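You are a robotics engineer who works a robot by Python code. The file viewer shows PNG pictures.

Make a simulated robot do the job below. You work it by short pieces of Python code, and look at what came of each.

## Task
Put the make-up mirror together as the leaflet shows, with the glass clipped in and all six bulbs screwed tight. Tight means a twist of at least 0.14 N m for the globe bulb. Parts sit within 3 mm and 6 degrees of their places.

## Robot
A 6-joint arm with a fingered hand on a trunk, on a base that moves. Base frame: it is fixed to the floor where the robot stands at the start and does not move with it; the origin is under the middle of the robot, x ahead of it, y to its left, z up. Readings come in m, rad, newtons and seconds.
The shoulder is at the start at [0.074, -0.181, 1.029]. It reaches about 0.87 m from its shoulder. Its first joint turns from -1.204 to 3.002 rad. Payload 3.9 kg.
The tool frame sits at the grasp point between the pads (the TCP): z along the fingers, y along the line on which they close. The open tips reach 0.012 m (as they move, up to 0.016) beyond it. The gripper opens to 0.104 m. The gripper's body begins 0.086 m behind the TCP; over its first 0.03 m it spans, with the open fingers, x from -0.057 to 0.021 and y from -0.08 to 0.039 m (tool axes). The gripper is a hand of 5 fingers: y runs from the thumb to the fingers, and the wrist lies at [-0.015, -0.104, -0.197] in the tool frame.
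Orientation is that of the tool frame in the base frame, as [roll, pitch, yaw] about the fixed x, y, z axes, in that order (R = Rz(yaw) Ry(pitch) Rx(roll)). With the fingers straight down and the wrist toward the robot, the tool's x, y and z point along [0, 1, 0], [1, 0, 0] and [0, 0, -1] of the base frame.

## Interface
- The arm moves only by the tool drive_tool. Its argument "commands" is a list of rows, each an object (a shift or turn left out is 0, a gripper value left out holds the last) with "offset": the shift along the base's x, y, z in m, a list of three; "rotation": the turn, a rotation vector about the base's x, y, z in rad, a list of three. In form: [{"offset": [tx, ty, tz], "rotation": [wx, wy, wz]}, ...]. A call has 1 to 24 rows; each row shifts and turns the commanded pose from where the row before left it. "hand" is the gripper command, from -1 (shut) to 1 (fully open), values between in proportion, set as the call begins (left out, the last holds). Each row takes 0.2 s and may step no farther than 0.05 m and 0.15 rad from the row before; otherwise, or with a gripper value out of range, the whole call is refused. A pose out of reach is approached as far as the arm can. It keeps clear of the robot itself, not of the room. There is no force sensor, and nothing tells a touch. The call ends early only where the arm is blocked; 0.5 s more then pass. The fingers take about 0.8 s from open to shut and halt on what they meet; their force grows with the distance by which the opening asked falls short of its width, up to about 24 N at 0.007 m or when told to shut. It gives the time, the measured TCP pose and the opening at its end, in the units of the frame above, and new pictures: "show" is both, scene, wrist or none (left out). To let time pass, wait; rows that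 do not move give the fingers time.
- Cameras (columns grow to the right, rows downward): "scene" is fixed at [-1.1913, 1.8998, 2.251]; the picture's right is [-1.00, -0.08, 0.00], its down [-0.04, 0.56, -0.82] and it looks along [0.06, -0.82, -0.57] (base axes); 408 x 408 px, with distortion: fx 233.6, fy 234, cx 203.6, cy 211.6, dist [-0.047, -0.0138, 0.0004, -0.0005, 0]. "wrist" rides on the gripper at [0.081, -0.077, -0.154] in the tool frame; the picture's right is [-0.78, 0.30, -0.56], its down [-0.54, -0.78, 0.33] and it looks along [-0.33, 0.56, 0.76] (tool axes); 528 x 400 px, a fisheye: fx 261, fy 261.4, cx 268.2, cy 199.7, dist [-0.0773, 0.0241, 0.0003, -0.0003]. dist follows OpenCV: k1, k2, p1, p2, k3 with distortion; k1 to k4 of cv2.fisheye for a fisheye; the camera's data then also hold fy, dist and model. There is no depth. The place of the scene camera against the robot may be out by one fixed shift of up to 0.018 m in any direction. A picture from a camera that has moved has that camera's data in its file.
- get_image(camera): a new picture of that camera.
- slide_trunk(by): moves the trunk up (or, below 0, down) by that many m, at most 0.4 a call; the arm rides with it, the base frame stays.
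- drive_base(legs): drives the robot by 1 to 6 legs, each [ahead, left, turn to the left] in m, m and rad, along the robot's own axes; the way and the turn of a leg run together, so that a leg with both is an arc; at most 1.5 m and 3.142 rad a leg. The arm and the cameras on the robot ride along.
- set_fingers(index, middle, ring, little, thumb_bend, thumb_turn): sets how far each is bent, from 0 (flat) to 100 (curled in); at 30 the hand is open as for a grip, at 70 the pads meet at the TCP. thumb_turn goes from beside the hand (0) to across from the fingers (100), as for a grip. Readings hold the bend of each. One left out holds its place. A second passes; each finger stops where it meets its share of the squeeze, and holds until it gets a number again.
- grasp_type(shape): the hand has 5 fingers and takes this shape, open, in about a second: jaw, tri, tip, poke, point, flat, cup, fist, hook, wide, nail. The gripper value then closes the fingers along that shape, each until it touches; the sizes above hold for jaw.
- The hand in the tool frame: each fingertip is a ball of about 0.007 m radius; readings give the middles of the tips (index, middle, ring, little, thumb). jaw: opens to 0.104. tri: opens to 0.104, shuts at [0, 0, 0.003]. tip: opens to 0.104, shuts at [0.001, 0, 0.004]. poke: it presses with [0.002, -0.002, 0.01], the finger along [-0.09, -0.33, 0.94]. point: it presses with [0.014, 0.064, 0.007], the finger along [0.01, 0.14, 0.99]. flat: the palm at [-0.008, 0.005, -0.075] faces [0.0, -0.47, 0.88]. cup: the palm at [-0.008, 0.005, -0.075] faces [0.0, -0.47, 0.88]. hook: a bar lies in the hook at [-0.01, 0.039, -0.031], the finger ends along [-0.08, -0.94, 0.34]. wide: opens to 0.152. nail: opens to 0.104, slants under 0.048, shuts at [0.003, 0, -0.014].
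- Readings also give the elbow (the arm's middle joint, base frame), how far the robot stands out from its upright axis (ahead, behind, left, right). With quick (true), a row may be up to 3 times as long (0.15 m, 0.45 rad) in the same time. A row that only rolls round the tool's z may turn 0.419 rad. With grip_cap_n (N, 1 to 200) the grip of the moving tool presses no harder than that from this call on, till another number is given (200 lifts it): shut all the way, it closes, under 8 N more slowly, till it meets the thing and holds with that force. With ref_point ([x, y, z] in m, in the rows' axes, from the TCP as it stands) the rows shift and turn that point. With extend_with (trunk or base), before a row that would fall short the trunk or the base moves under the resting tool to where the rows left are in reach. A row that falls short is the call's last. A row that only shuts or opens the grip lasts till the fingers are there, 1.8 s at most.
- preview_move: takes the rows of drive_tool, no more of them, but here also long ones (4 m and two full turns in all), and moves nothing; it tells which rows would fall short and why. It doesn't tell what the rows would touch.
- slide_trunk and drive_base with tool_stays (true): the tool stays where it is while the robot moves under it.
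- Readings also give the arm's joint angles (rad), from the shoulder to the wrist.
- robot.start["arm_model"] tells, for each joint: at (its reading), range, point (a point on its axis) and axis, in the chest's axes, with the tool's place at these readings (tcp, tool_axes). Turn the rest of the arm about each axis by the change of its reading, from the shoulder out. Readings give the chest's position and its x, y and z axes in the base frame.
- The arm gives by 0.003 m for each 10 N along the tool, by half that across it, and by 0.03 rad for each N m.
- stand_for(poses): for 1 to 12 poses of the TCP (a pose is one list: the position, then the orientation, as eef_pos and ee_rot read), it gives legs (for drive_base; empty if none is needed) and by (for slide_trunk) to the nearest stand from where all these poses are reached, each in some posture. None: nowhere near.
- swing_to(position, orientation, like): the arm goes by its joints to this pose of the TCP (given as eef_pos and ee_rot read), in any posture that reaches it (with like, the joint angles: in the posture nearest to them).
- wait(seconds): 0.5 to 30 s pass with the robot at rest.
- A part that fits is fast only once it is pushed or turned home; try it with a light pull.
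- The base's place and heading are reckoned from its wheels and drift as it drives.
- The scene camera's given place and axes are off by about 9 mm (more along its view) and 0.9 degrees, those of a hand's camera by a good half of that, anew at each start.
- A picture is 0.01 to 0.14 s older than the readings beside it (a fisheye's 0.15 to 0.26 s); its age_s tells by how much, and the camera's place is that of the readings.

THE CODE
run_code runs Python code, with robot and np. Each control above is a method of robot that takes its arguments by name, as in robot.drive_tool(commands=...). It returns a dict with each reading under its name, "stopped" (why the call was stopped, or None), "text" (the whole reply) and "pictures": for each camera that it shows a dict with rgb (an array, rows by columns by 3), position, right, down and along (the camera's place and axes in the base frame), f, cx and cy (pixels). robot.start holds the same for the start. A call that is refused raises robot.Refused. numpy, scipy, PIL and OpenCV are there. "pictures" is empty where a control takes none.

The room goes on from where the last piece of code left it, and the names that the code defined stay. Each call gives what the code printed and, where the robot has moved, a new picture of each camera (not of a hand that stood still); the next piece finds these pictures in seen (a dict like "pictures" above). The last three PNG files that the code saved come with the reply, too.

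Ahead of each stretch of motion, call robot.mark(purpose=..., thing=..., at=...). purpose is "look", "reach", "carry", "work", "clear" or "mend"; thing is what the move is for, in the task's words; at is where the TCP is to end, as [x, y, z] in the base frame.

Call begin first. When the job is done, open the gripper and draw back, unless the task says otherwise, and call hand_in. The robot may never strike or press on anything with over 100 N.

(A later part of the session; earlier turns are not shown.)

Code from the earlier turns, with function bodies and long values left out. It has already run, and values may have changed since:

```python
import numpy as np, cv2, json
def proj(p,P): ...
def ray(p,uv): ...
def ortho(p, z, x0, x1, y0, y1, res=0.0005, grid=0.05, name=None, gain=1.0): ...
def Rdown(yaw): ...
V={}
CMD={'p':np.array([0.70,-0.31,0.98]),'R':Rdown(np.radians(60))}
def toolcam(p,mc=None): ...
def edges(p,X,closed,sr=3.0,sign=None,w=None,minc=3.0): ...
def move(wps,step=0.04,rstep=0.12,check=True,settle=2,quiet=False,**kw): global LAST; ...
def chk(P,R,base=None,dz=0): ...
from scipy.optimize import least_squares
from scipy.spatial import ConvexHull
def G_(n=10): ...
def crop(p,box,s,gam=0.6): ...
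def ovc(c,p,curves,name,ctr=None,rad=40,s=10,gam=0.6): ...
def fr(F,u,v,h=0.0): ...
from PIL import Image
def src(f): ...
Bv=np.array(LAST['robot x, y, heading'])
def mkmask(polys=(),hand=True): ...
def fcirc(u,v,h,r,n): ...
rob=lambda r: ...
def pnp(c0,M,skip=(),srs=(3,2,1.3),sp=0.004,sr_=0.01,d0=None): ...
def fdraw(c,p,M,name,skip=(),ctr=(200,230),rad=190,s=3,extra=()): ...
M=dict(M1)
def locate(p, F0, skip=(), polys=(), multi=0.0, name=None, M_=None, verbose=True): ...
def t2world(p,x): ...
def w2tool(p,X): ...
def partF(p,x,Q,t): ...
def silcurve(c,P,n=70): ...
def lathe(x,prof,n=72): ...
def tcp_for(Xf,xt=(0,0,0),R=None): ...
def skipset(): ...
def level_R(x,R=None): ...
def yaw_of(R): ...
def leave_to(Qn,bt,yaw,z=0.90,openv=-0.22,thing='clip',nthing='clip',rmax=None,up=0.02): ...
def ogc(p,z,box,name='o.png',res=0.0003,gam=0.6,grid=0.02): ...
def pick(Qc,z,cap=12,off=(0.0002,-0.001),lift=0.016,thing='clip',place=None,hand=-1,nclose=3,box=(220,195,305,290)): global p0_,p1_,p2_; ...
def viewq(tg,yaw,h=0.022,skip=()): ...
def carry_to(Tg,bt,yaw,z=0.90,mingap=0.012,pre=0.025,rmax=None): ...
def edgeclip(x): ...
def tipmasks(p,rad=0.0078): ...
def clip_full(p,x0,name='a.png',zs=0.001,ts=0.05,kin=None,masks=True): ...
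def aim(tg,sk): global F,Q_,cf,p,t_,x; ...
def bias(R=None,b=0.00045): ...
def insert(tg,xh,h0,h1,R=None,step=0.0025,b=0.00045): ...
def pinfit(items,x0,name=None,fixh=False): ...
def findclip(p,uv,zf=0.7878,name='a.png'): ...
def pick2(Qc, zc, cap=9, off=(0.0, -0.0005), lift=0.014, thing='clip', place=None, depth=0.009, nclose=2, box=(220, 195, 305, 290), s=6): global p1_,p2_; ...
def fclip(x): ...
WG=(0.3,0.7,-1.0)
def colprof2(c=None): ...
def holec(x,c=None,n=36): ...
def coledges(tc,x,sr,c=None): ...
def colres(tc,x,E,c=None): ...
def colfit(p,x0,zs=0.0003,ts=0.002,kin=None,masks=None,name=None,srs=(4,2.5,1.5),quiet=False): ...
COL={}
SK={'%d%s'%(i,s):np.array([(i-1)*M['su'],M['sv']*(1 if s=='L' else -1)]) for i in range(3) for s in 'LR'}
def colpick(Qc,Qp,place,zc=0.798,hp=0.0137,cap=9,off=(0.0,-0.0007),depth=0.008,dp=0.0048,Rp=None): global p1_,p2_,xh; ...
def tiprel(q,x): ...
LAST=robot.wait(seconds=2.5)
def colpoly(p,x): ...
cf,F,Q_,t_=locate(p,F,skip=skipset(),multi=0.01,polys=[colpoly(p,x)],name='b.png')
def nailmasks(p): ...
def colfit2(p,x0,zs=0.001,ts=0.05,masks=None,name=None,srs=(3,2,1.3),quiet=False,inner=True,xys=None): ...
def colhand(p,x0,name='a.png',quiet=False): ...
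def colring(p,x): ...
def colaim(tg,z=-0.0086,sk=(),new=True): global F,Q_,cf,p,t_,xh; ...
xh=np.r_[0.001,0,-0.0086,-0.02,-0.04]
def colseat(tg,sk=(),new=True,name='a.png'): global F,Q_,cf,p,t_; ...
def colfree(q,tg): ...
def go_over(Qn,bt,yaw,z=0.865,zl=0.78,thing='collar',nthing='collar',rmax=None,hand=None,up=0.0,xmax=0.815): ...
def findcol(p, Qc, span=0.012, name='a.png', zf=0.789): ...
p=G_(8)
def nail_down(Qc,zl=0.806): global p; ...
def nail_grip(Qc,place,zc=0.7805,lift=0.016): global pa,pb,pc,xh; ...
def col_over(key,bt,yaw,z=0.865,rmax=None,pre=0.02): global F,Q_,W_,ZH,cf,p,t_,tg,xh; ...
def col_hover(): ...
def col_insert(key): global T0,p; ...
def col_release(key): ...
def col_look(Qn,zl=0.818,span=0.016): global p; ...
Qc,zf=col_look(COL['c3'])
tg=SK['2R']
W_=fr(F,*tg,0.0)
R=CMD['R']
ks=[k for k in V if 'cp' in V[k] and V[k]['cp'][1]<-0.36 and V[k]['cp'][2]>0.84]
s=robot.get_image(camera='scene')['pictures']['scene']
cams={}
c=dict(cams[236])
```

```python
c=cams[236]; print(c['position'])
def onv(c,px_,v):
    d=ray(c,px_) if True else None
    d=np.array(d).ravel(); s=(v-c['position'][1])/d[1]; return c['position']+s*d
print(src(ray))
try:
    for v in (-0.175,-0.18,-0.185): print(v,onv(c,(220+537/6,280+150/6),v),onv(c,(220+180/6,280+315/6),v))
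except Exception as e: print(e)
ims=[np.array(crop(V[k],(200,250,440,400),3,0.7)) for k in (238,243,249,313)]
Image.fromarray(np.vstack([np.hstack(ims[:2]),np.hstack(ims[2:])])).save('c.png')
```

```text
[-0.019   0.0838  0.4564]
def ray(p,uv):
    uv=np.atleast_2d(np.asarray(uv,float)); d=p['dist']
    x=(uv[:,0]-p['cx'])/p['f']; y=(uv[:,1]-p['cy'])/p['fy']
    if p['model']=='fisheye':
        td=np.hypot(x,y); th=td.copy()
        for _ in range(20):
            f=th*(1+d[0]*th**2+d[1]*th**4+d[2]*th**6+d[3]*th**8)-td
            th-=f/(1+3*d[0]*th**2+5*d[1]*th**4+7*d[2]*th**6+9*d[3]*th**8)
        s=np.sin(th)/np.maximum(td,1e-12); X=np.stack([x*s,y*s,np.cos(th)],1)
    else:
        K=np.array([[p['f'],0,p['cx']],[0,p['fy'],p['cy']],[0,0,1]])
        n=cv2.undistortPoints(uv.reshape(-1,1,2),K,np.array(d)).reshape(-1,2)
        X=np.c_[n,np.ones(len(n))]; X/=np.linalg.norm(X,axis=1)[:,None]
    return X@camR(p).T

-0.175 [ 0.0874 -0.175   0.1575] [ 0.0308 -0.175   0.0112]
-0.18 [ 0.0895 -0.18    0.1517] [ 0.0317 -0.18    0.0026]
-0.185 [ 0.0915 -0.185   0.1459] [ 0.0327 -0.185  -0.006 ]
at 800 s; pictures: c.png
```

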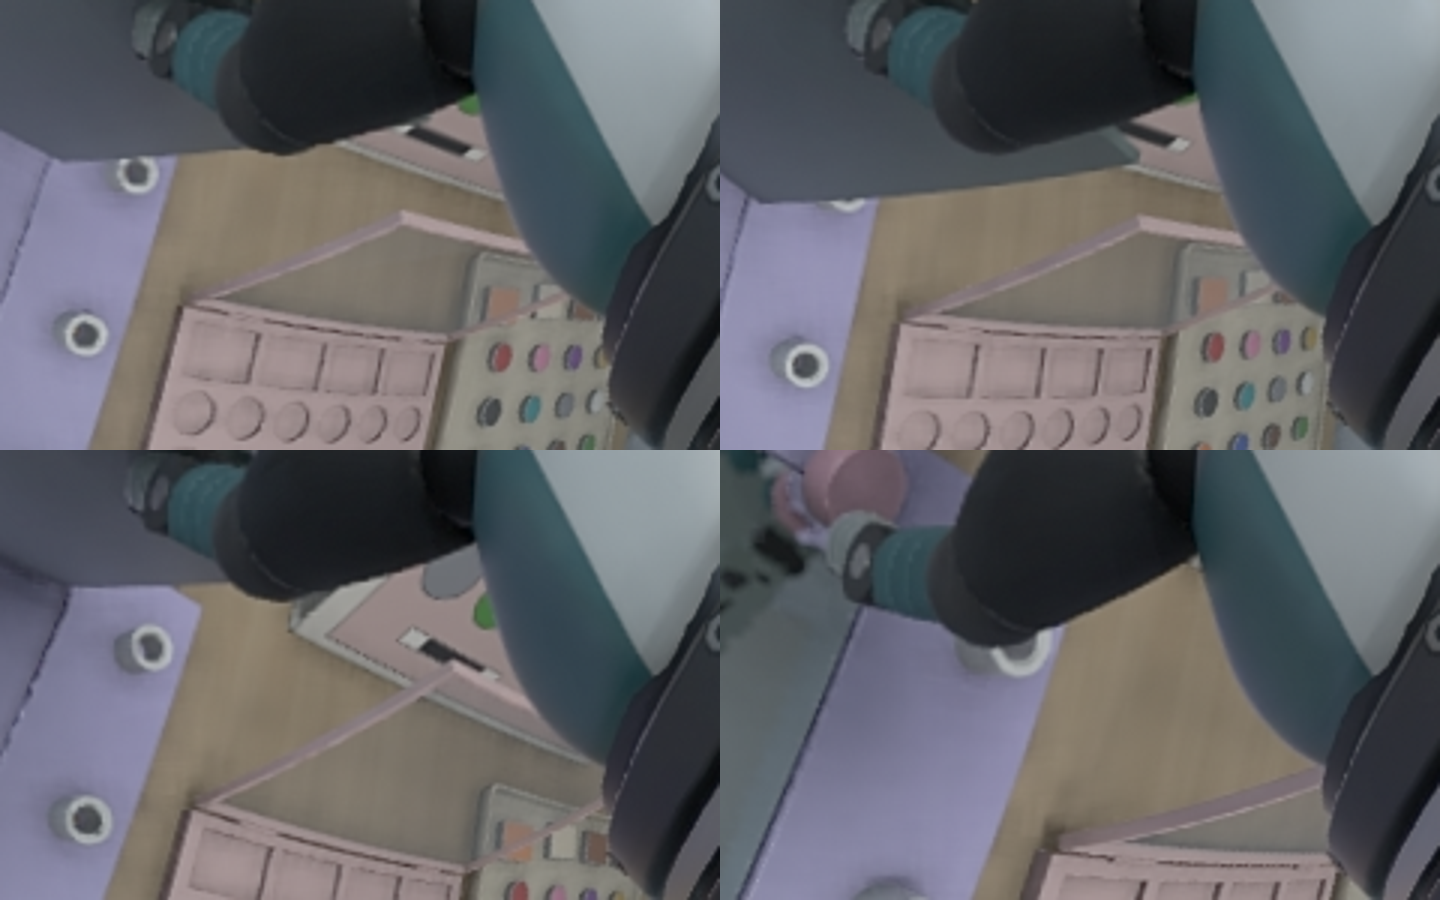

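```python
obs={236:(220+537/6,280+150/6),238:(200+402/3,250+214/3),243:(200+(1140-720)/3,250+218/3),249:(200+453/3,250+(664-450)/3)}
hin={236:(220+185/6,280+313/6),238:(200+190/3,250+303/3),243:(200+(908-720)/3,250+318/3),249:(200+197/3,250+(806-450)/3),313:(200+(1058-720)/3,250+(843-450)/3)}
for k in obs:
    if k not in cams: cams[k]=locate(V[k],np.array([0.6145,-0.3868,0.805,-0.176]),multi=0.01,verbose=False)[0]
def trian(ob):
    A=np.zeros((3,3)); b=np.zeros(3)
    for k,uv in ob.items():
        d=ray(cams[k],np.array(uv)-0.5)[0]; Pm=np.eye(3)-np.outer(d,d); A+=Pm; b+=Pm@cams[k]['position']
    X=np.linalg.solve(A,b); return X,[np.round(proj(cams[k],X)[0]-np.array(uv)+0.5,1).tolist() for k,uv in ob.items()]
print(trian(obs)); print(trian(hin))
```

```text
(array([ 0.0925, -0.1846,  0.1449]), [[0.0, -0.1], [0.2, -0.3], [-0.1, 0.4], [-0.1, 0.0]])
(array([ 0.0378, -0.1922, -0.0182]), [[0.3, -0.7], [0.1, -0.2], [-0.5, 0.2], [0.1, 0.5], [-0.0, 0.5]])
at 800 s; pictures: none, as the robot has not moved
```

```python
def col_over(key,bt,yaw,z=0.865,rmax=None,pre=0.02,off=(0,0)):
    global tg,W_,p,xh,cf,F,Q_,t_,ZH
    tg=SK[key]; W_=fr(F,*tg,0.0); W2=fr(F,*(tg+off),0.0); ZH=xh[2]+0.0011
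    carry_to(W2,bt,yaw,z=z,mingap=0.038,pre=pre,rmax=rmax)
    move([(np.r_[W2[:2],0.845],Rdown(np.radians(yaw)))],step=0.03,settle=3)
    p=G_(8); xh=colfit2(p,np.r_[xh[:2],ZH,xh[3:]],zs=0.00005,ts=0.1,name='a.png',srs=(4,2,1.3))
    cf,F,Q_,t_=locate(p,F,skip=skipset(),multi=0.01,polys=[colpoly(p,xh)]+nailmasks(p),name='b.png')
    print(np.round((partF(p,xh,Q_,t_)-np.r_[tg,0])*1000,2),LAST['finger_gap'])
xh[2]=-0.0085
col_over('2R',(Bv[0],Bv[1],0.08),-9,z=0.865,rmax=0.69,off=(-0.015,0.02))
```

```text
margins 0.42 0.68 start [ 0.804 -0.042  0.865] x max by the leaflet 0.791
t 802.0 pos [ 0.8027 -0.0422  0.8648] err [-1.  -0.4 -0.2] rot [15.5 -3.9 -6.8] gap 0.0413 q [-0.06  1.07  1.76  0.77 -0.96  0.51]
t 804.0 stopped None pos [ 0.6131 -0.4336  0.864 ] rot [ 3.128 -0.013  1.405] gap 0.0415 q [-0.06  1.07  0.    1.76  0.77 -0.96  0.51] bend [64.0, 99.0, 100.0, 100.0, 42.0, 100.0]
base [0.1169, 0.048, 0.082] [0.523, 0.319, 0.284, 0.587]
ridden cmd - reading [-3.3 -1.1  1. ] [-10.7  15.5  10.8] None
t 805.3 pos [ 0.6732 -0.4839  0.8435] err [ 3.   2.9 -1.5] rot [ 10.2 -12.4  -6.8] gap 0.0415 q [ 0.37  0.82  1.3   0.74 -1.05  0.05]
collar [ 0.93 -1.   -7.39] tilt deg [ 4.1 -3.9] 46 32 12 med 0.08
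locate med 0.1 143 173 F [ 0.6056 -0.3862  0.8056] -9.65 tilt mrad [ 6.2 11.9] TCP in frame [ 80.4 -88.8  39.4]
[-18.18  25.46  46.76] 0.0415
at 805 s; pictures: scene, wrist, a.png, b.png
```

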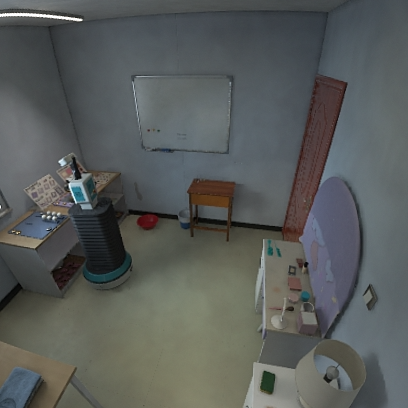

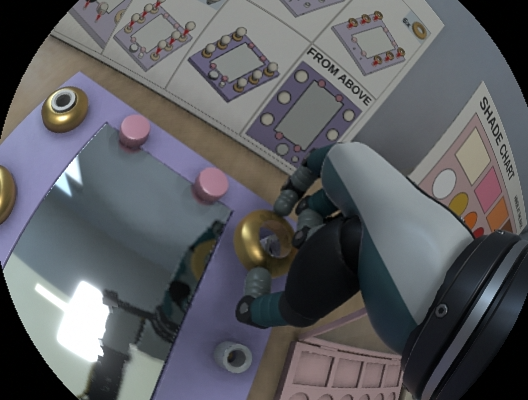

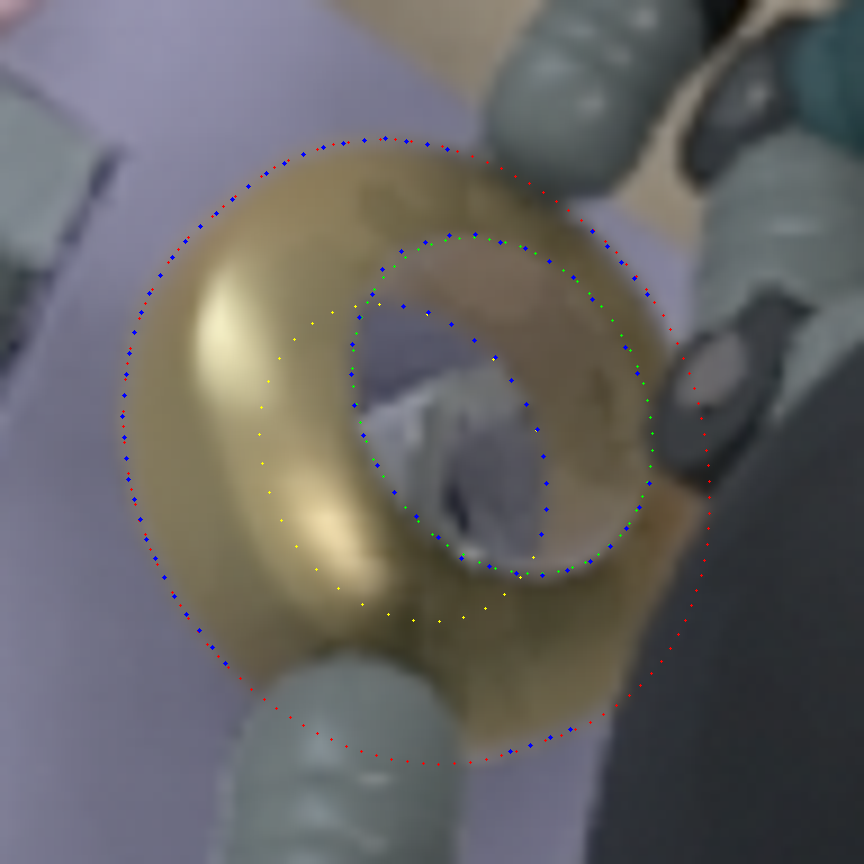

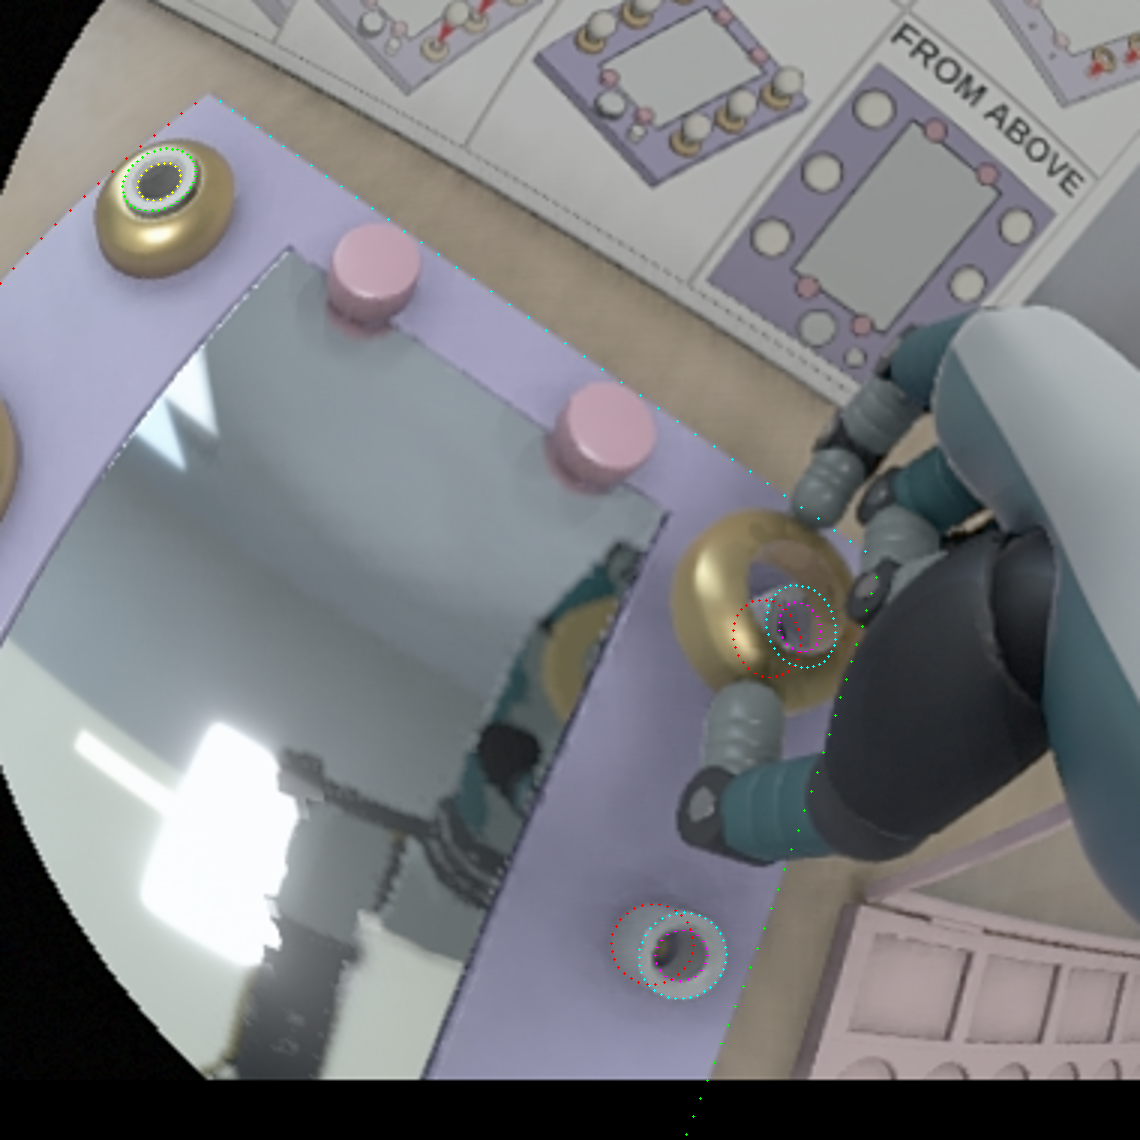

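```python
def col_hover(ky=0.0,kx=0.8):
    Rl=level_R(np.r_[xh[:3],kx*(xh[3]+0.012),ky*(xh[4]+0.04)]); T=tcp_for(np.r_[tg,0.0215],xh[:3],Rl)
    move([(T+[0,0,0.009],Rl,0.02),(T,Rl,0.009)],settle=3); colaim(tg,z=ZH)
col_hover(); print(np.round(np.array(LAST['fingertips'])[[0,4]]*1000,1).tolist()); colfit2(p,xh,zs=0.002,ts=0.1)
```

```text
t 807.4 pos [ 0.6862 -0.513   0.82  ] err [ 2.1  2.4 -0.1] rot [ 12.2 -16.7  -8.1] gap 0.0415 q [ 0.44  0.78  1.11  0.77 -0.91 -0.1 ]
collar [ 0.86 -1.03 -7.39] tilt deg [ 3.9 -4.2] 45 27 12 med 0.08
locate med 0.08 118 135 F [ 0.6068 -0.3862  0.8058] -9.73 tilt mrad [12.2 11.9] TCP in frame [  97.9 -114.4   14.3]
collar - socket [-1.22 -0.15 21.61] 0.0415
[[1.6, 27.7, -14.3], [2.0, -28.3, -16.2]]
collar [ 0.52 -0.55 -6.55] tilt deg [ 3.5 -4.3] 47 27 12 med 0.09
at 807 s; pictures: scene, wrist, a.png, b.png
```

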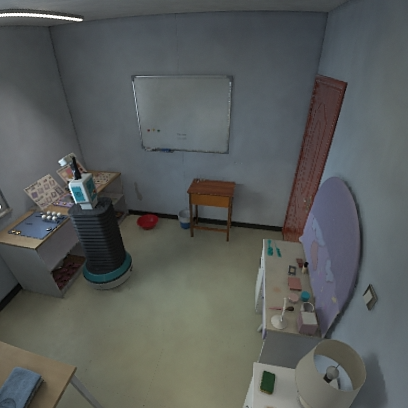

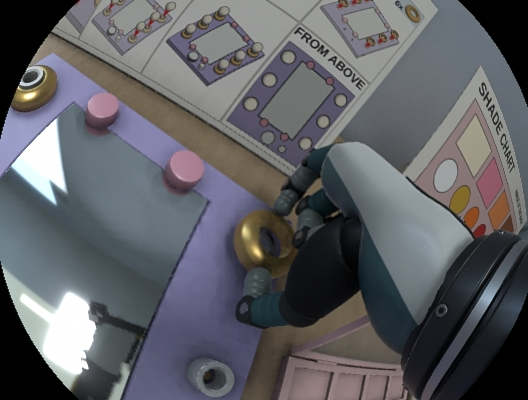

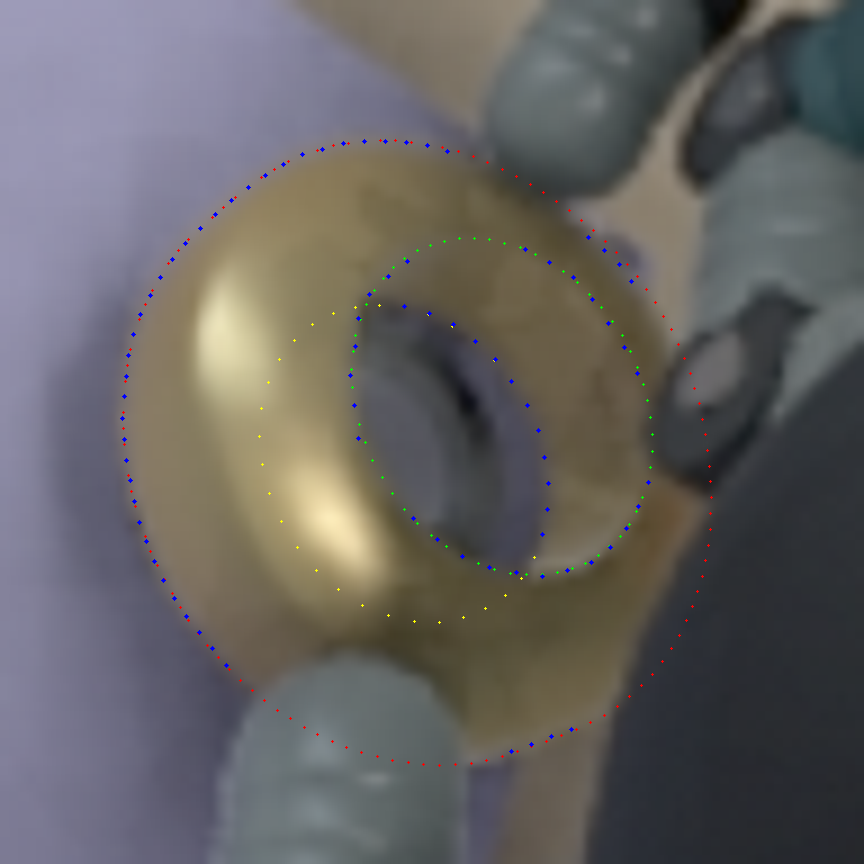

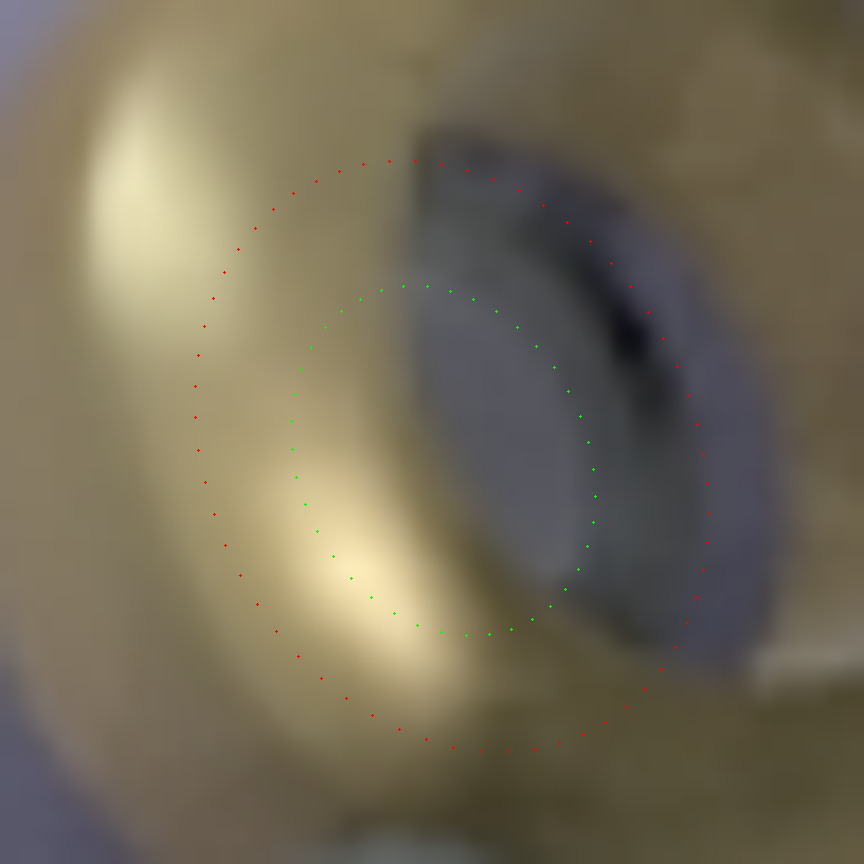

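```python
ZH=-0.0062; colaim(tg,z=ZH,new=False)
o=col_insert('2R')
if abs(o[2]-0.010)<0.0025 and np.linalg.norm(o[:2])<0.002 and colfit2.med<0.15: col_release('2R')
```

```text
collar [ 0.39 -0.35 -6.21] tilt deg [ 3.2 -4.2] 48 27 12 med 0.09
locate med 0.08 120 136 F [ 0.6069 -0.3862  0.8058] -9.74 tilt mrad [12.6 12. ] TCP in frame [  97.8 -114.4   14.3]
collar - socket [-0.46 -0.62 20.46] 0.0415
t 809.4 pos [ 0.6866 -0.5141  0.8092] err [ 2.2  1.  -0.4] rot [ 12.2 -16.7  -8.1] gap 0.0414 q [ 0.45  0.77  1.08  0.77 -0.88 -0.12]
collar [ 2.41 -0.93 -6.2 ] tilt deg [5.3 8.1] 55 30 0 med 0.12
locate med 0.09 95 110 F [ 0.6075 -0.3855  0.8061] -9.7 tilt mrad [11.3 12.7] TCP in frame [  97.6 -114.9    3.5]
collar - socket [-1.33  0.95  9.66] 0.0414
t 812.6 pos [ 0.6879 -0.5138  0.827 ] err [ 3.   1.9 -1. ] rot [ 10.5 -14.4  -8.1] gap 0.0484 q [ 0.45  0.79  1.12  0.77 -0.92 -0.09]
locate med 0.1 126 142 F [ 0.6064 -0.3862  0.8078] -9.73 tilt mrad [13.8 12.4] TCP in frame [  99.1 -114.7   20.2]
if down [ 1.06 -0.93  0.12] 0.29 if centred [-0.23 -0.05  2.24] 0.15
at 813 s; pictures: scene, wrist, b.png, a.png
```

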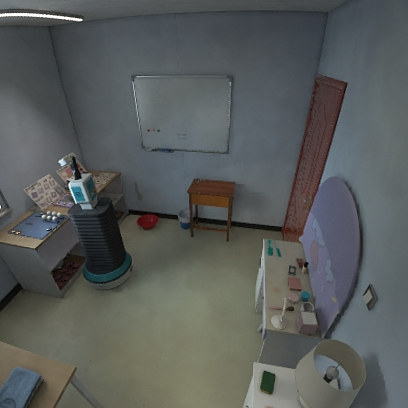

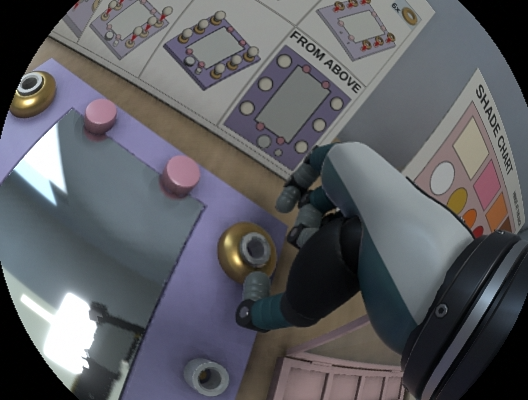

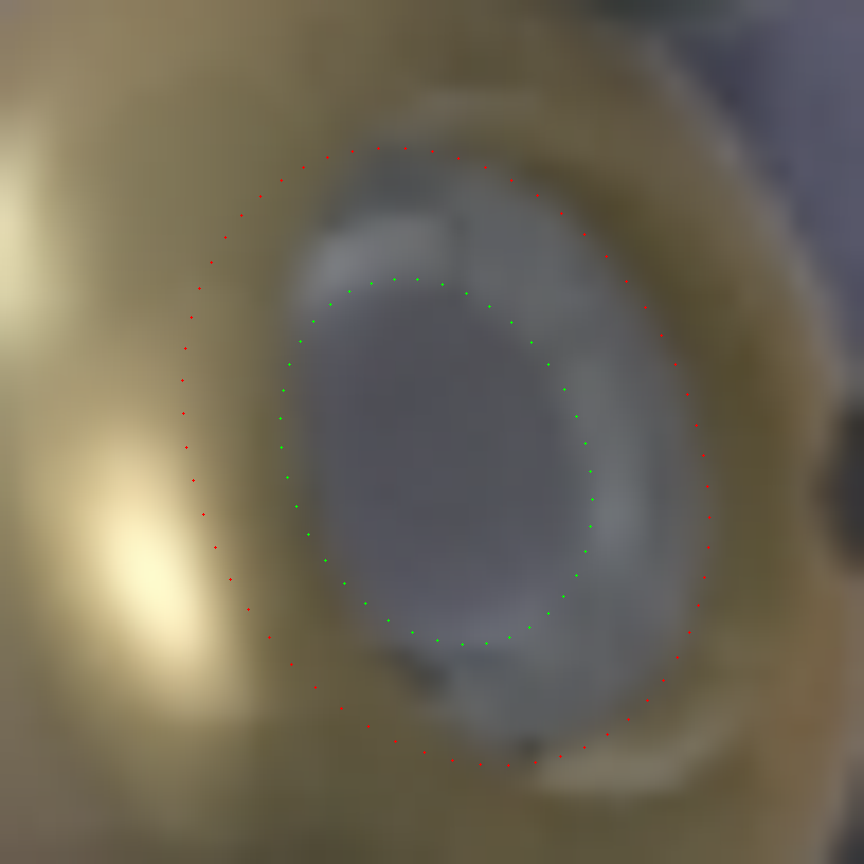

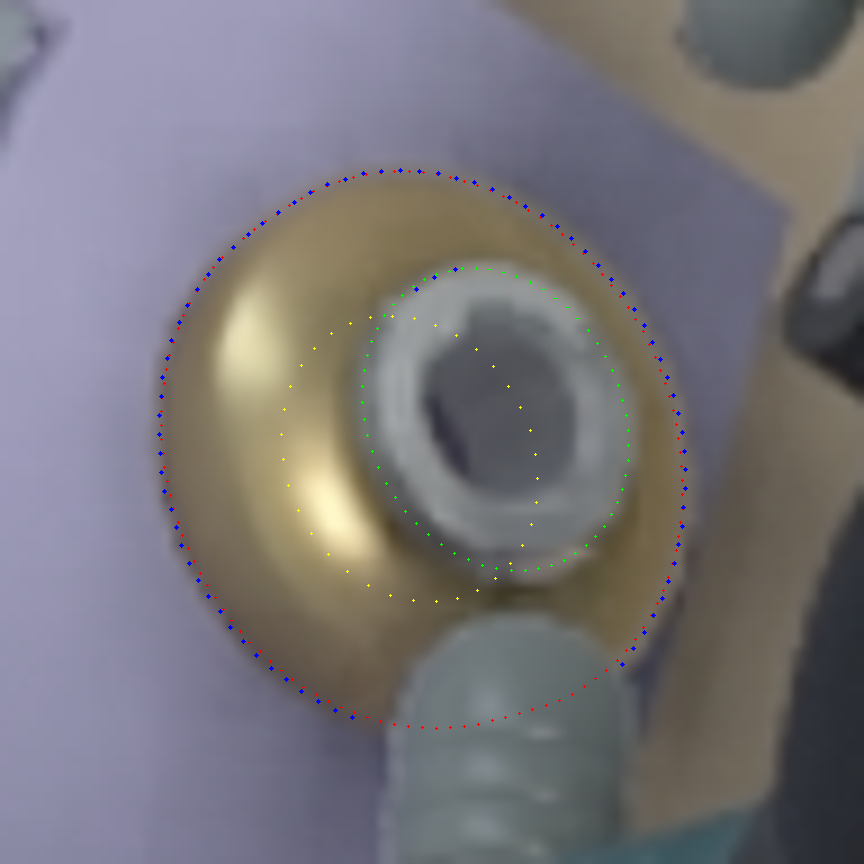

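```python
print([(k,np.round(V[k]['cp'],3).tolist()) for k in sorted(V)[-22:]])
def colmulti(ks,tg,name='c.png'):
    cs=[]
    for k in ks:
        q=V[k]; c_=locate(q,F,skip=skipset(),polys=nailmasks(q)+[np.array([(232,205),(300,205),(300,280),(232,280)])] if np.linalg.norm(q['cp'][:2]-fr(F,*tg,0)[:2])>0.03 else nailmasks(q),multi=0.005,verbose=False)[0]
        so=proj(c_,np.vstack([fcirc(tg[0],tg[1],h,0.0135,24) for h in (0.0137,0.018)])); c_['mask']=c_['mask']|mkmask([so[ConvexHull(so).vertices]],hand=False); cs.append(c_)
    def pts(y): return np.concatenate([fcirc(y[0],y[1],y[2]+h,r,72) for r,h in colprof2()])
    y=np.r_[tg,0,0]
    for sr in (3,2,1.3):
        E=[edges(c_,silcurve(c_,pts(y),90),True,sr,w=tuple(-a for a in WG),minc=2.0) for c_ in cs]
        f=lambda y: np.concatenate([(proj(c_,pts(y))@n.T).max(0)+y[3]*1000-np.sum(e*n,1) for c_,(i,e,n,st) in zip(cs,E)])
        y=least_squares(lambda y: rob(f(y)/0.25),y,x_scale=0.001).x
    print('off',np.round((y[:3]-np.r_[tg,0])*1000,2),'bias px',round(y[3]*1000,2),'med',round(np.median(np.abs(f(y))),2),[len(e[0]) for e in E])
    Image.fromarray(np.hstack([ovc(c_,c_,[silcurve(c_,pts(y),90)],None,rad=36,s=6) for c_ in cs])).save(name)
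```

```text
[(340, [0.72, -0.291, 0.8]), (341, [0.72, -0.291, 0.812]), (342, [0.721, -0.292, 0.801]), (343, [0.721, -0.292, 0.806]), (344, [0.721, -0.292, 0.825]), (345, [0.789, 0.013, 0.865]), (346, [0.786, 0.033, 0.806]), (347, [0.787, 0.02, 0.782]), (348, [0.787, 0.02, 0.782]), (349, [0.787, 0.02, 0.798]), (350, [0.624, -0.273, 0.845]), (351, [0.622, -0.269, 0.82]), (352, [0.622, -0.271, 0.809]), (353, [0.622, -0.27, 0.827]), (354, [0.851, 0.045, 0.818]), (355, [0.854, 0.046, 0.78]), (356, [0.854, 0.046, 0.78]), (357, [0.854, 0.046, 0.796]), (358, [0.67, -0.487, 0.845]), (359, [0.684, -0.515, 0.82]), (360, [0.684, -0.515, 0.81]), (361, [0.685, -0.516, 0.828])]
at 813 s; pictures: none, as the robot has not moved
```

```python
colmulti([344,350,353,358,359],SK['2L'])
```

```text
off [1.38 0.23 0.69] bias px 0.1 med 0.16 [33, 52, 47, 88, 51]
at 813 s; pictures: none, as the robot has not moved
```

```python
q=V[354]; tc=toolcam(q)
def onxp(uv,x0):
    d=ray(tc,uv)[0]; return tc['position']+d*(x0-tc['position'][0])/d[0]
crop(q,(225,140,365,340),5,0.6).save('a.png')
for nm,uv,x0 in (('thumb IP disc',(244.5,314),0.011),('index DIP',(292,181),0.009),('index PIP',(311,155),0.010),('thumb MCP',(300,305),0.005)): print(nm,np.round(onxp(uv,x0)*1000,1))
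ogc(V[353],0.790,(0.62,0.86,-0.15,0.05),'o.png',res=0.0003); ogc(V[346],0.790,(0.62,0.86,-0.15,0.05),'b.png',res=0.0003)
```

```text
thumb IP disc [ 11.  -54.8 -32.6]
index DIP [  9.   38.9 -30.4]
index PIP [ 10.   53.6 -46.8]
thumb MCP [  5.  -47.8 -66. ]
at 813 s; pictures: a.png, o.png, b.png
```

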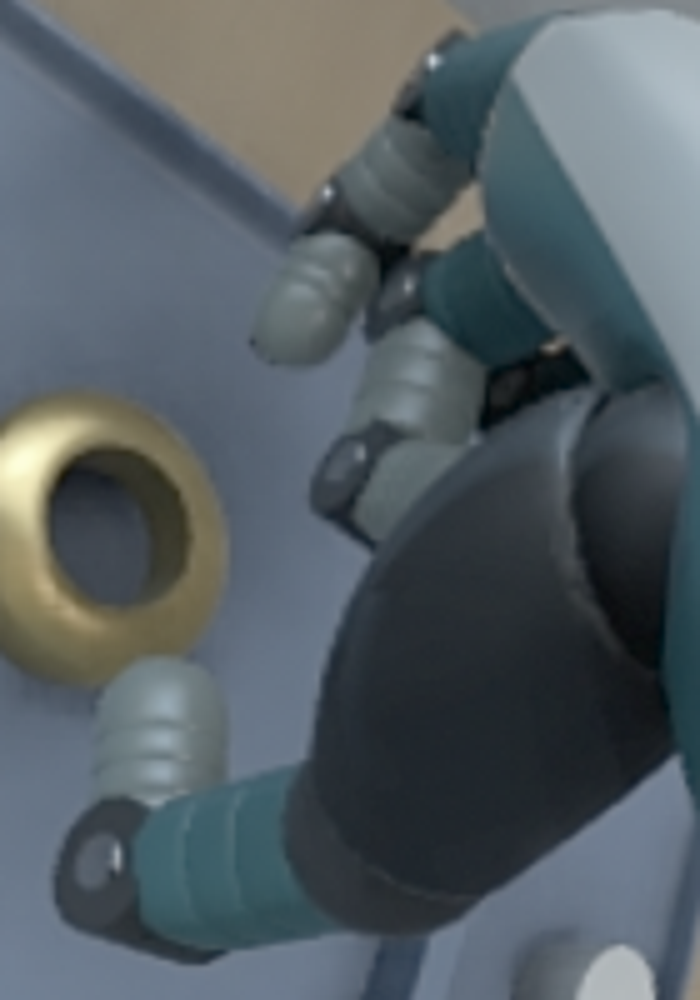

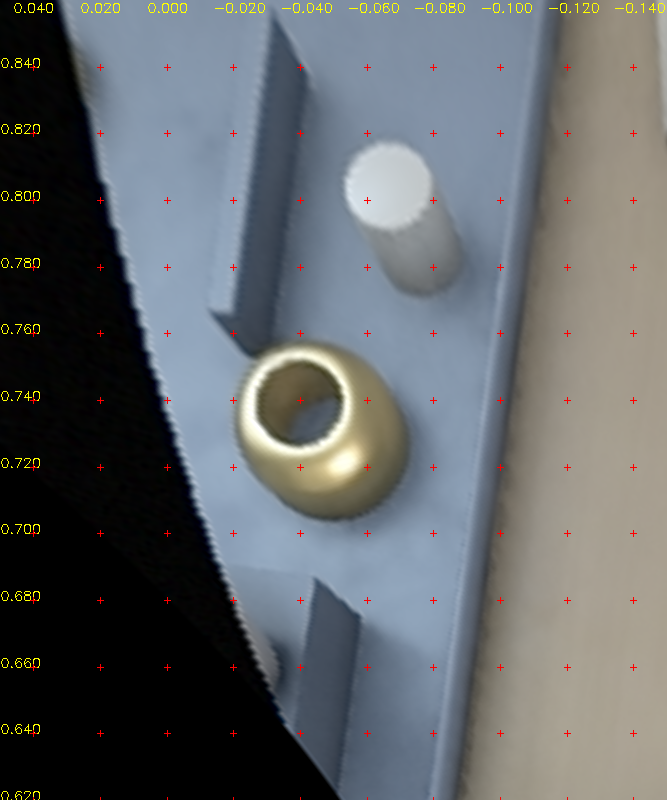

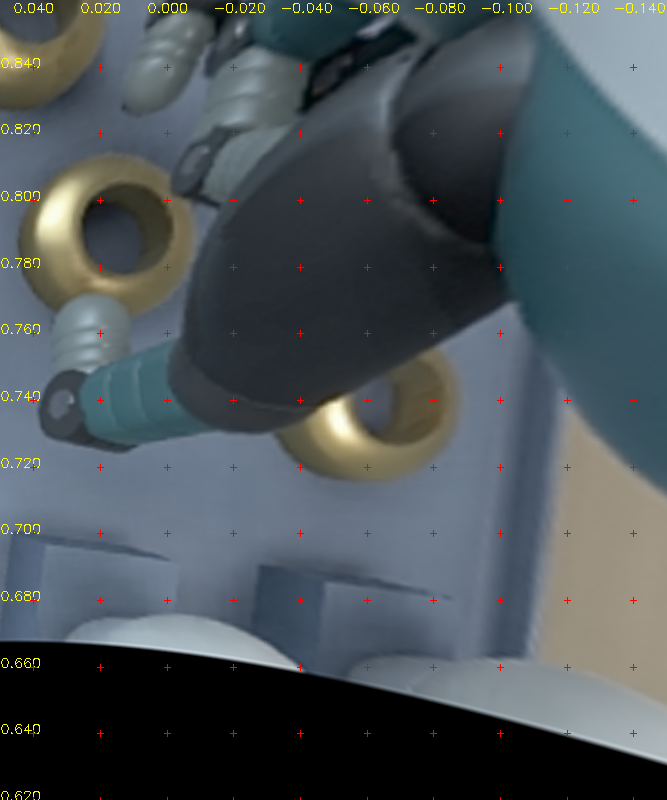

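```python
W0=fr(F,*SK['0L'],0)
for th in (-0.2,-0.1,0,0.1,0.2):
    bt=(Bv[0],Bv[1],th); print(th,[ (y,float(chk(W0-[0,0,0.008],Rdown(np.radians(y)),bt)[0]),float(chk(np.r_[W0[:2],0.885],Rdown(np.radians(y)),bt)[0])) for y in (-30,-10,10,30,45,60)])
print([(y,viewq(SK['0L'],y,0.015,skip=skipset())) for y in (10,30,45,60)])
for th in (0.4,0.45,0.5,0.55):
    bt=(Bv[0],Bv[1],th); print(th,[chk(np.r_[COL['c1'][:2],z],Rdown(np.radians(72)),bt) for z in (0.78,0.88)])
```

```text
-0.2 [(-30, -0.06, -0.06), (-10, 0.07, 0.1), (10, 0.22, 0.28), (30, 0.35, 0.31), (45, 0.42, 0.25), (60, 0.3, 0.15)]
-0.1 [(-30, 0.05, 0.08), (-10, 0.19, 0.26), (10, 0.36, 0.33), (30, 0.5, 0.38), (45, 0.55, 0.43), (60, 0.42, 0.32)]
0 [(-30, 0.17, 0.24), (-10, 0.33, 0.25), (10, 0.44, 0.25), (30, 0.49, 0.31), (45, 0.56, 0.39), (60, 0.6, 0.49)]
0.1 [(-30, 0.31, 0.23), (-10, 0.38, 0.18), (10, 0.39, -1.0), (30, 0.43, -1.0), (45, 0.5, -1.0), (60, 0.52, 0.08)]
0.2 [(-30, 0.37, 0.15), (-10, 0.34, -1.0), (10, 0.37, -1.0), (30, -1.0, -1.0), (45, -0.57, -1.0), (60, 0.11, -1.0)]
[(10, (180, [0.08, 0.08, 0.24])), (30, (53, [0.21, 0.31, 1.76])), (45, (34, [9.03, 28.86, 95.14])), (60, (41, [0.1, 0.34, 0.58]))]
0.4 [(np.float64(0.6), array([ 0.52,  0.44,  0.  ,  1.28,  0.93, -1.41, -0.97])), (np.float64(0.41), array([ 0.56,  0.52,  0.  ,  1.51,  0.99, -1.59, -0.77]))]
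0.45 [(np.float64(0.63), array([ 0.45,  0.51,  0.  ,  1.34,  0.99, -1.38, -0.93])), (np.float64(0.47), array([ 0.49,  0.62,  0.  ,  1.56,  1.07, -1.54, -0.72]))]
0.5 [(np.float64(0.68), array([ 0.38,  0.6 ,  0.  ,  1.39,  1.06, -1.33, -0.88])), (np.float64(0.54), array([ 0.41,  0.72,  0.  ,  1.61,  1.15, -1.47, -0.67]))]
0.55 [(np.float64(0.74), array([ 0.3 ,  0.68,  0.  ,  1.43,  1.13, -1.27, -0.84])), (np.float64(0.61), array([ 0.31,  0.84,  0.  ,  1.65,  1.24, -1.37, -0.63]))]
at 813 s; pictures: none, as the robot has not moved
```

```python
go_over(COL['c1'],(Bv[0],Bv[1],0.55),72,z=0.87,up=0.005)
Qc,zf=col_look(COL['c1'],zl=0.822); ogc(p,0.790,(0.64,0.86,-0.15,0.05),'o.png',res=0.0003)
```

```text
margins 0.62 0.74 start [ 0.631 -0.324  0.87 ] x max by the leaflet 0.735
t 817.4 stopped None pos [ 0.7447 -0.0563  0.8688] rot [ 3.131 -0.012  2.81 ] gap 0.0484 q [ 0.3   0.84  0.    1.64  1.24 -1.34 -0.63] bend [60.0, 93.0, 95.0, 96.0, 39.0, 100.0]
base [0.1192, 0.05, 0.539] [0.542, 0.308, 0.294, 0.541]
ridden cmd - reading [-0.2 -1.2  1.2] [-13.9  -7.9   6.5] None
collar [ 4.74  0.34 33.24] tilt deg [ 0.1 -0. ] 80 36 0 med 0.09
score 1.0 [ 0.7399 -0.0511  0.7888]
collar [ 4.49  0.68 34.05] tilt deg [ 0.1 -0. ] 80 36 0 med 0.08
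free z 0.788 z err -1.4
at 819 s; pictures: scene, wrist, a.png, o.png
```

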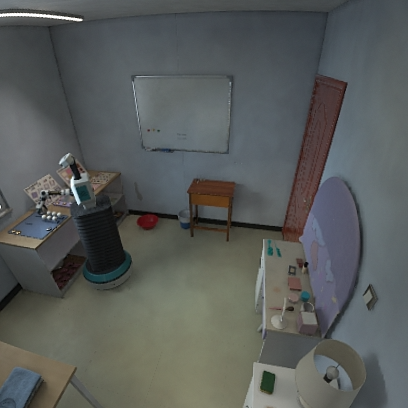

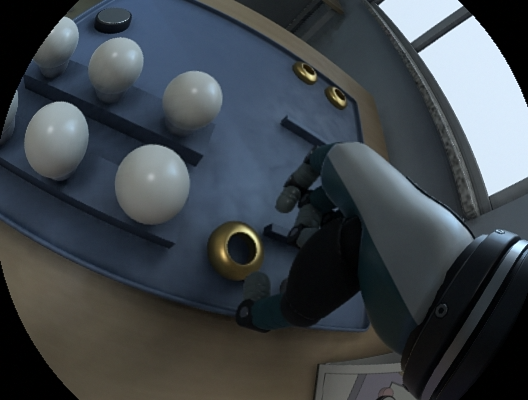

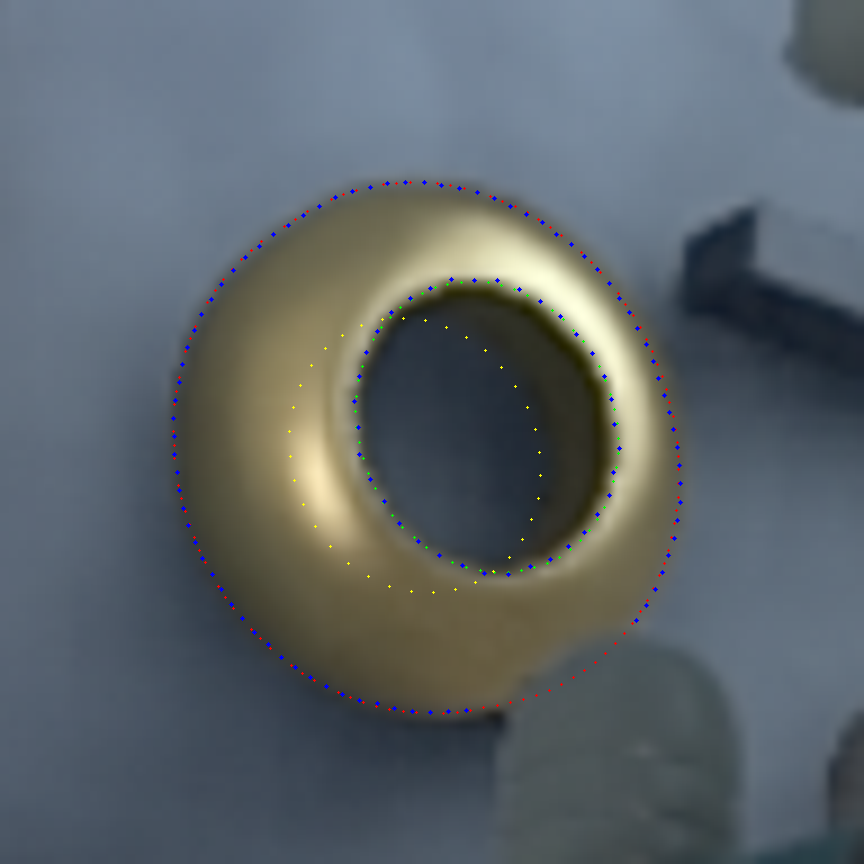

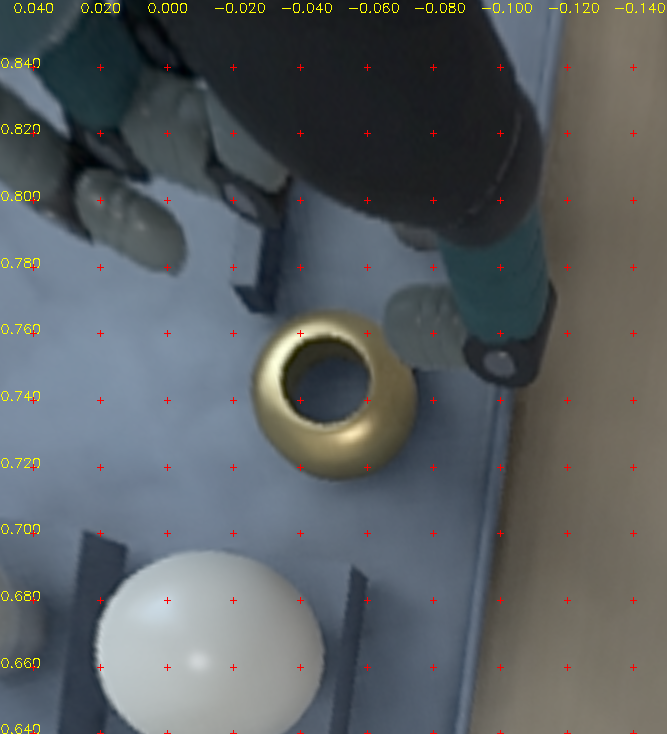

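```python
pBulbs=p
tg=SK['0L']; W_=fr(F,*tg,0.0)
R=CMD['R']; move([(np.r_[Qc[:2]-0.001*R[:2,0],0.803],R,0.019)],settle=0,quiet=True)
nail_grip(Qc,W_-[0,0,0.008],zc=zf-0.0096)
```

```text
t 822.1 pos [ 0.7411 -0.0489  0.7814] err [0.2 2.6 3. ] rot [ 6.   3.2 -8.4] gap 0.0415 q [ 0.29  0.68  1.46  1.12 -1.27 -0.8 ]
t 823.1 pos [ 0.7429 -0.0499  0.7934] err [ 2.   1.6 -1. ] rot [13.9  7.9 -8.5] gap 0.0411 q [ 0.28  0.7   1.5   1.14 -1.27 -0.77]
collar [-0.27 -0.5  -5.08] tilt deg [ -1.3 -14.5] 48 32 13 med 0.11
[[0.6, 27.2, -14.4], [1.1, -27.4, -14.8]]
at 823 s; pictures: scene, wrist, a.png, c.png
```

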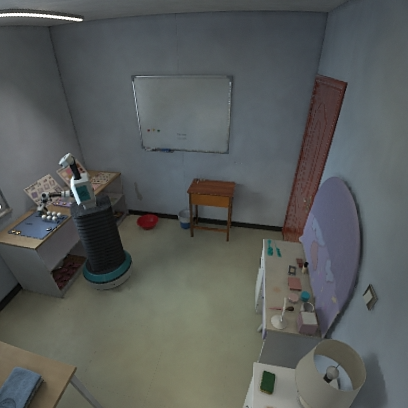

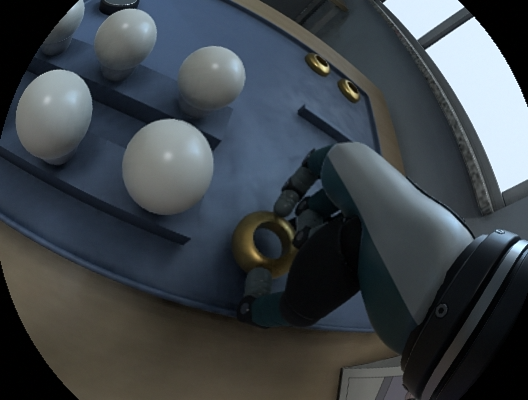

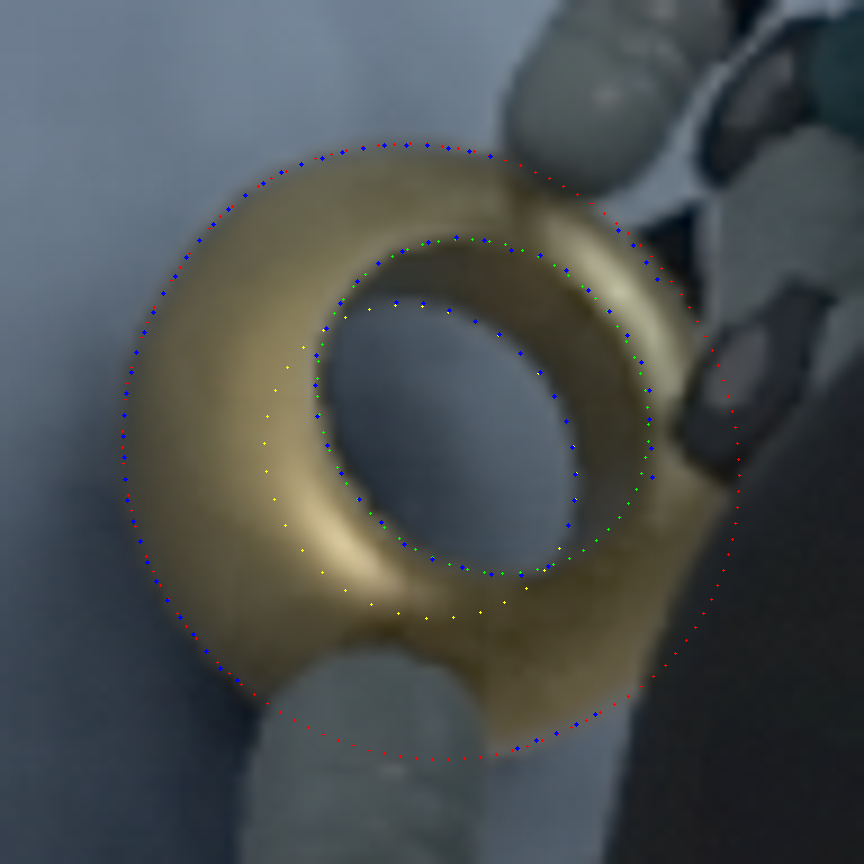

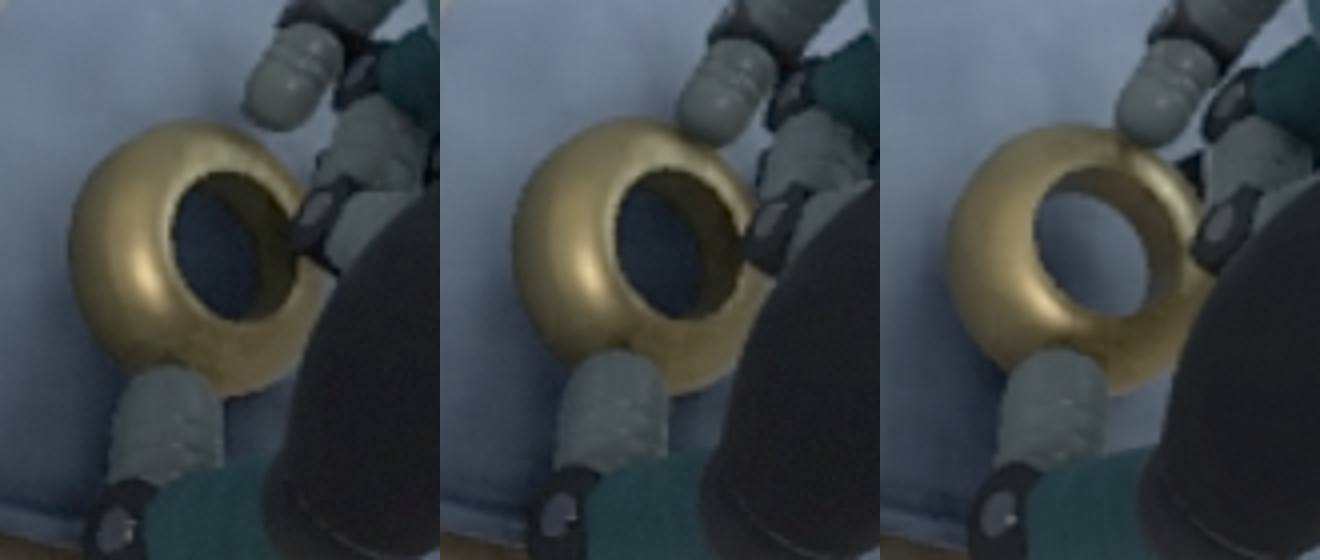

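```python
R30=Rdown(np.radians(25)); Pn=np.array([0.782,0.025,0.0])
print(chk([0.782,0.025,0.78],R30))
robot.mark(purpose='mend',thing='collar',at=[0.782,0.025,0.78])
move([([0.742,-0.035,0.802],None,0.02),([0.748,0.005,0.802],Rdown(np.radians(58)),0.025),(Pn+[0,0,0.799],R30,0.02),(Pn+[0,0,0.7825],R30,0.006)],settle=1,quiet=True)
p=G_(4); colfit2(p,xh,zs=0.003,ts=0.2,srs=(6,3,1.5))
move([],check=False,settle=3,hand=-0.085,grip_cap_n=200)
p=G_(8); X=findcol(p,Pn+[0,0,0],span=0.008); xf=colfit2(p,np.r_[w2tool(p,X),0,0],zs=0.004,ts=0.002,inner=False); print(t2world(p,xf))
```

```text
(np.float64(0.5), array([ 0.38,  0.31,  0.  ,  1.44,  0.26, -1.14,  0.07]))
collar [ 0.05 -0.33 -4.22] tilt deg [ 0.5 -9.2] 49 36 0 med 0.12
t 827.4 pos [0.7813 0.0282 0.7812] err [-0.7  3.2 -1.3] rot [18.1 -1.1 -7.2] gap 0.0478 q [ 0.37  0.31  1.46  0.26 -1.14  0.09]
collar [ 0.73 -0.39 -6.59] tilt deg [-0.  -0.1] 55 34 0 med 0.09
score 0.96 [0.7813 0.0255 0.7891]
collar [ 0.82 -0.48 -6.81] tilt deg [-0.  -0.1] 55 34 0 med 0.09
[0.7812 0.0255 0.7893]
at 827 s; pictures: scene, wrist, a.png
```

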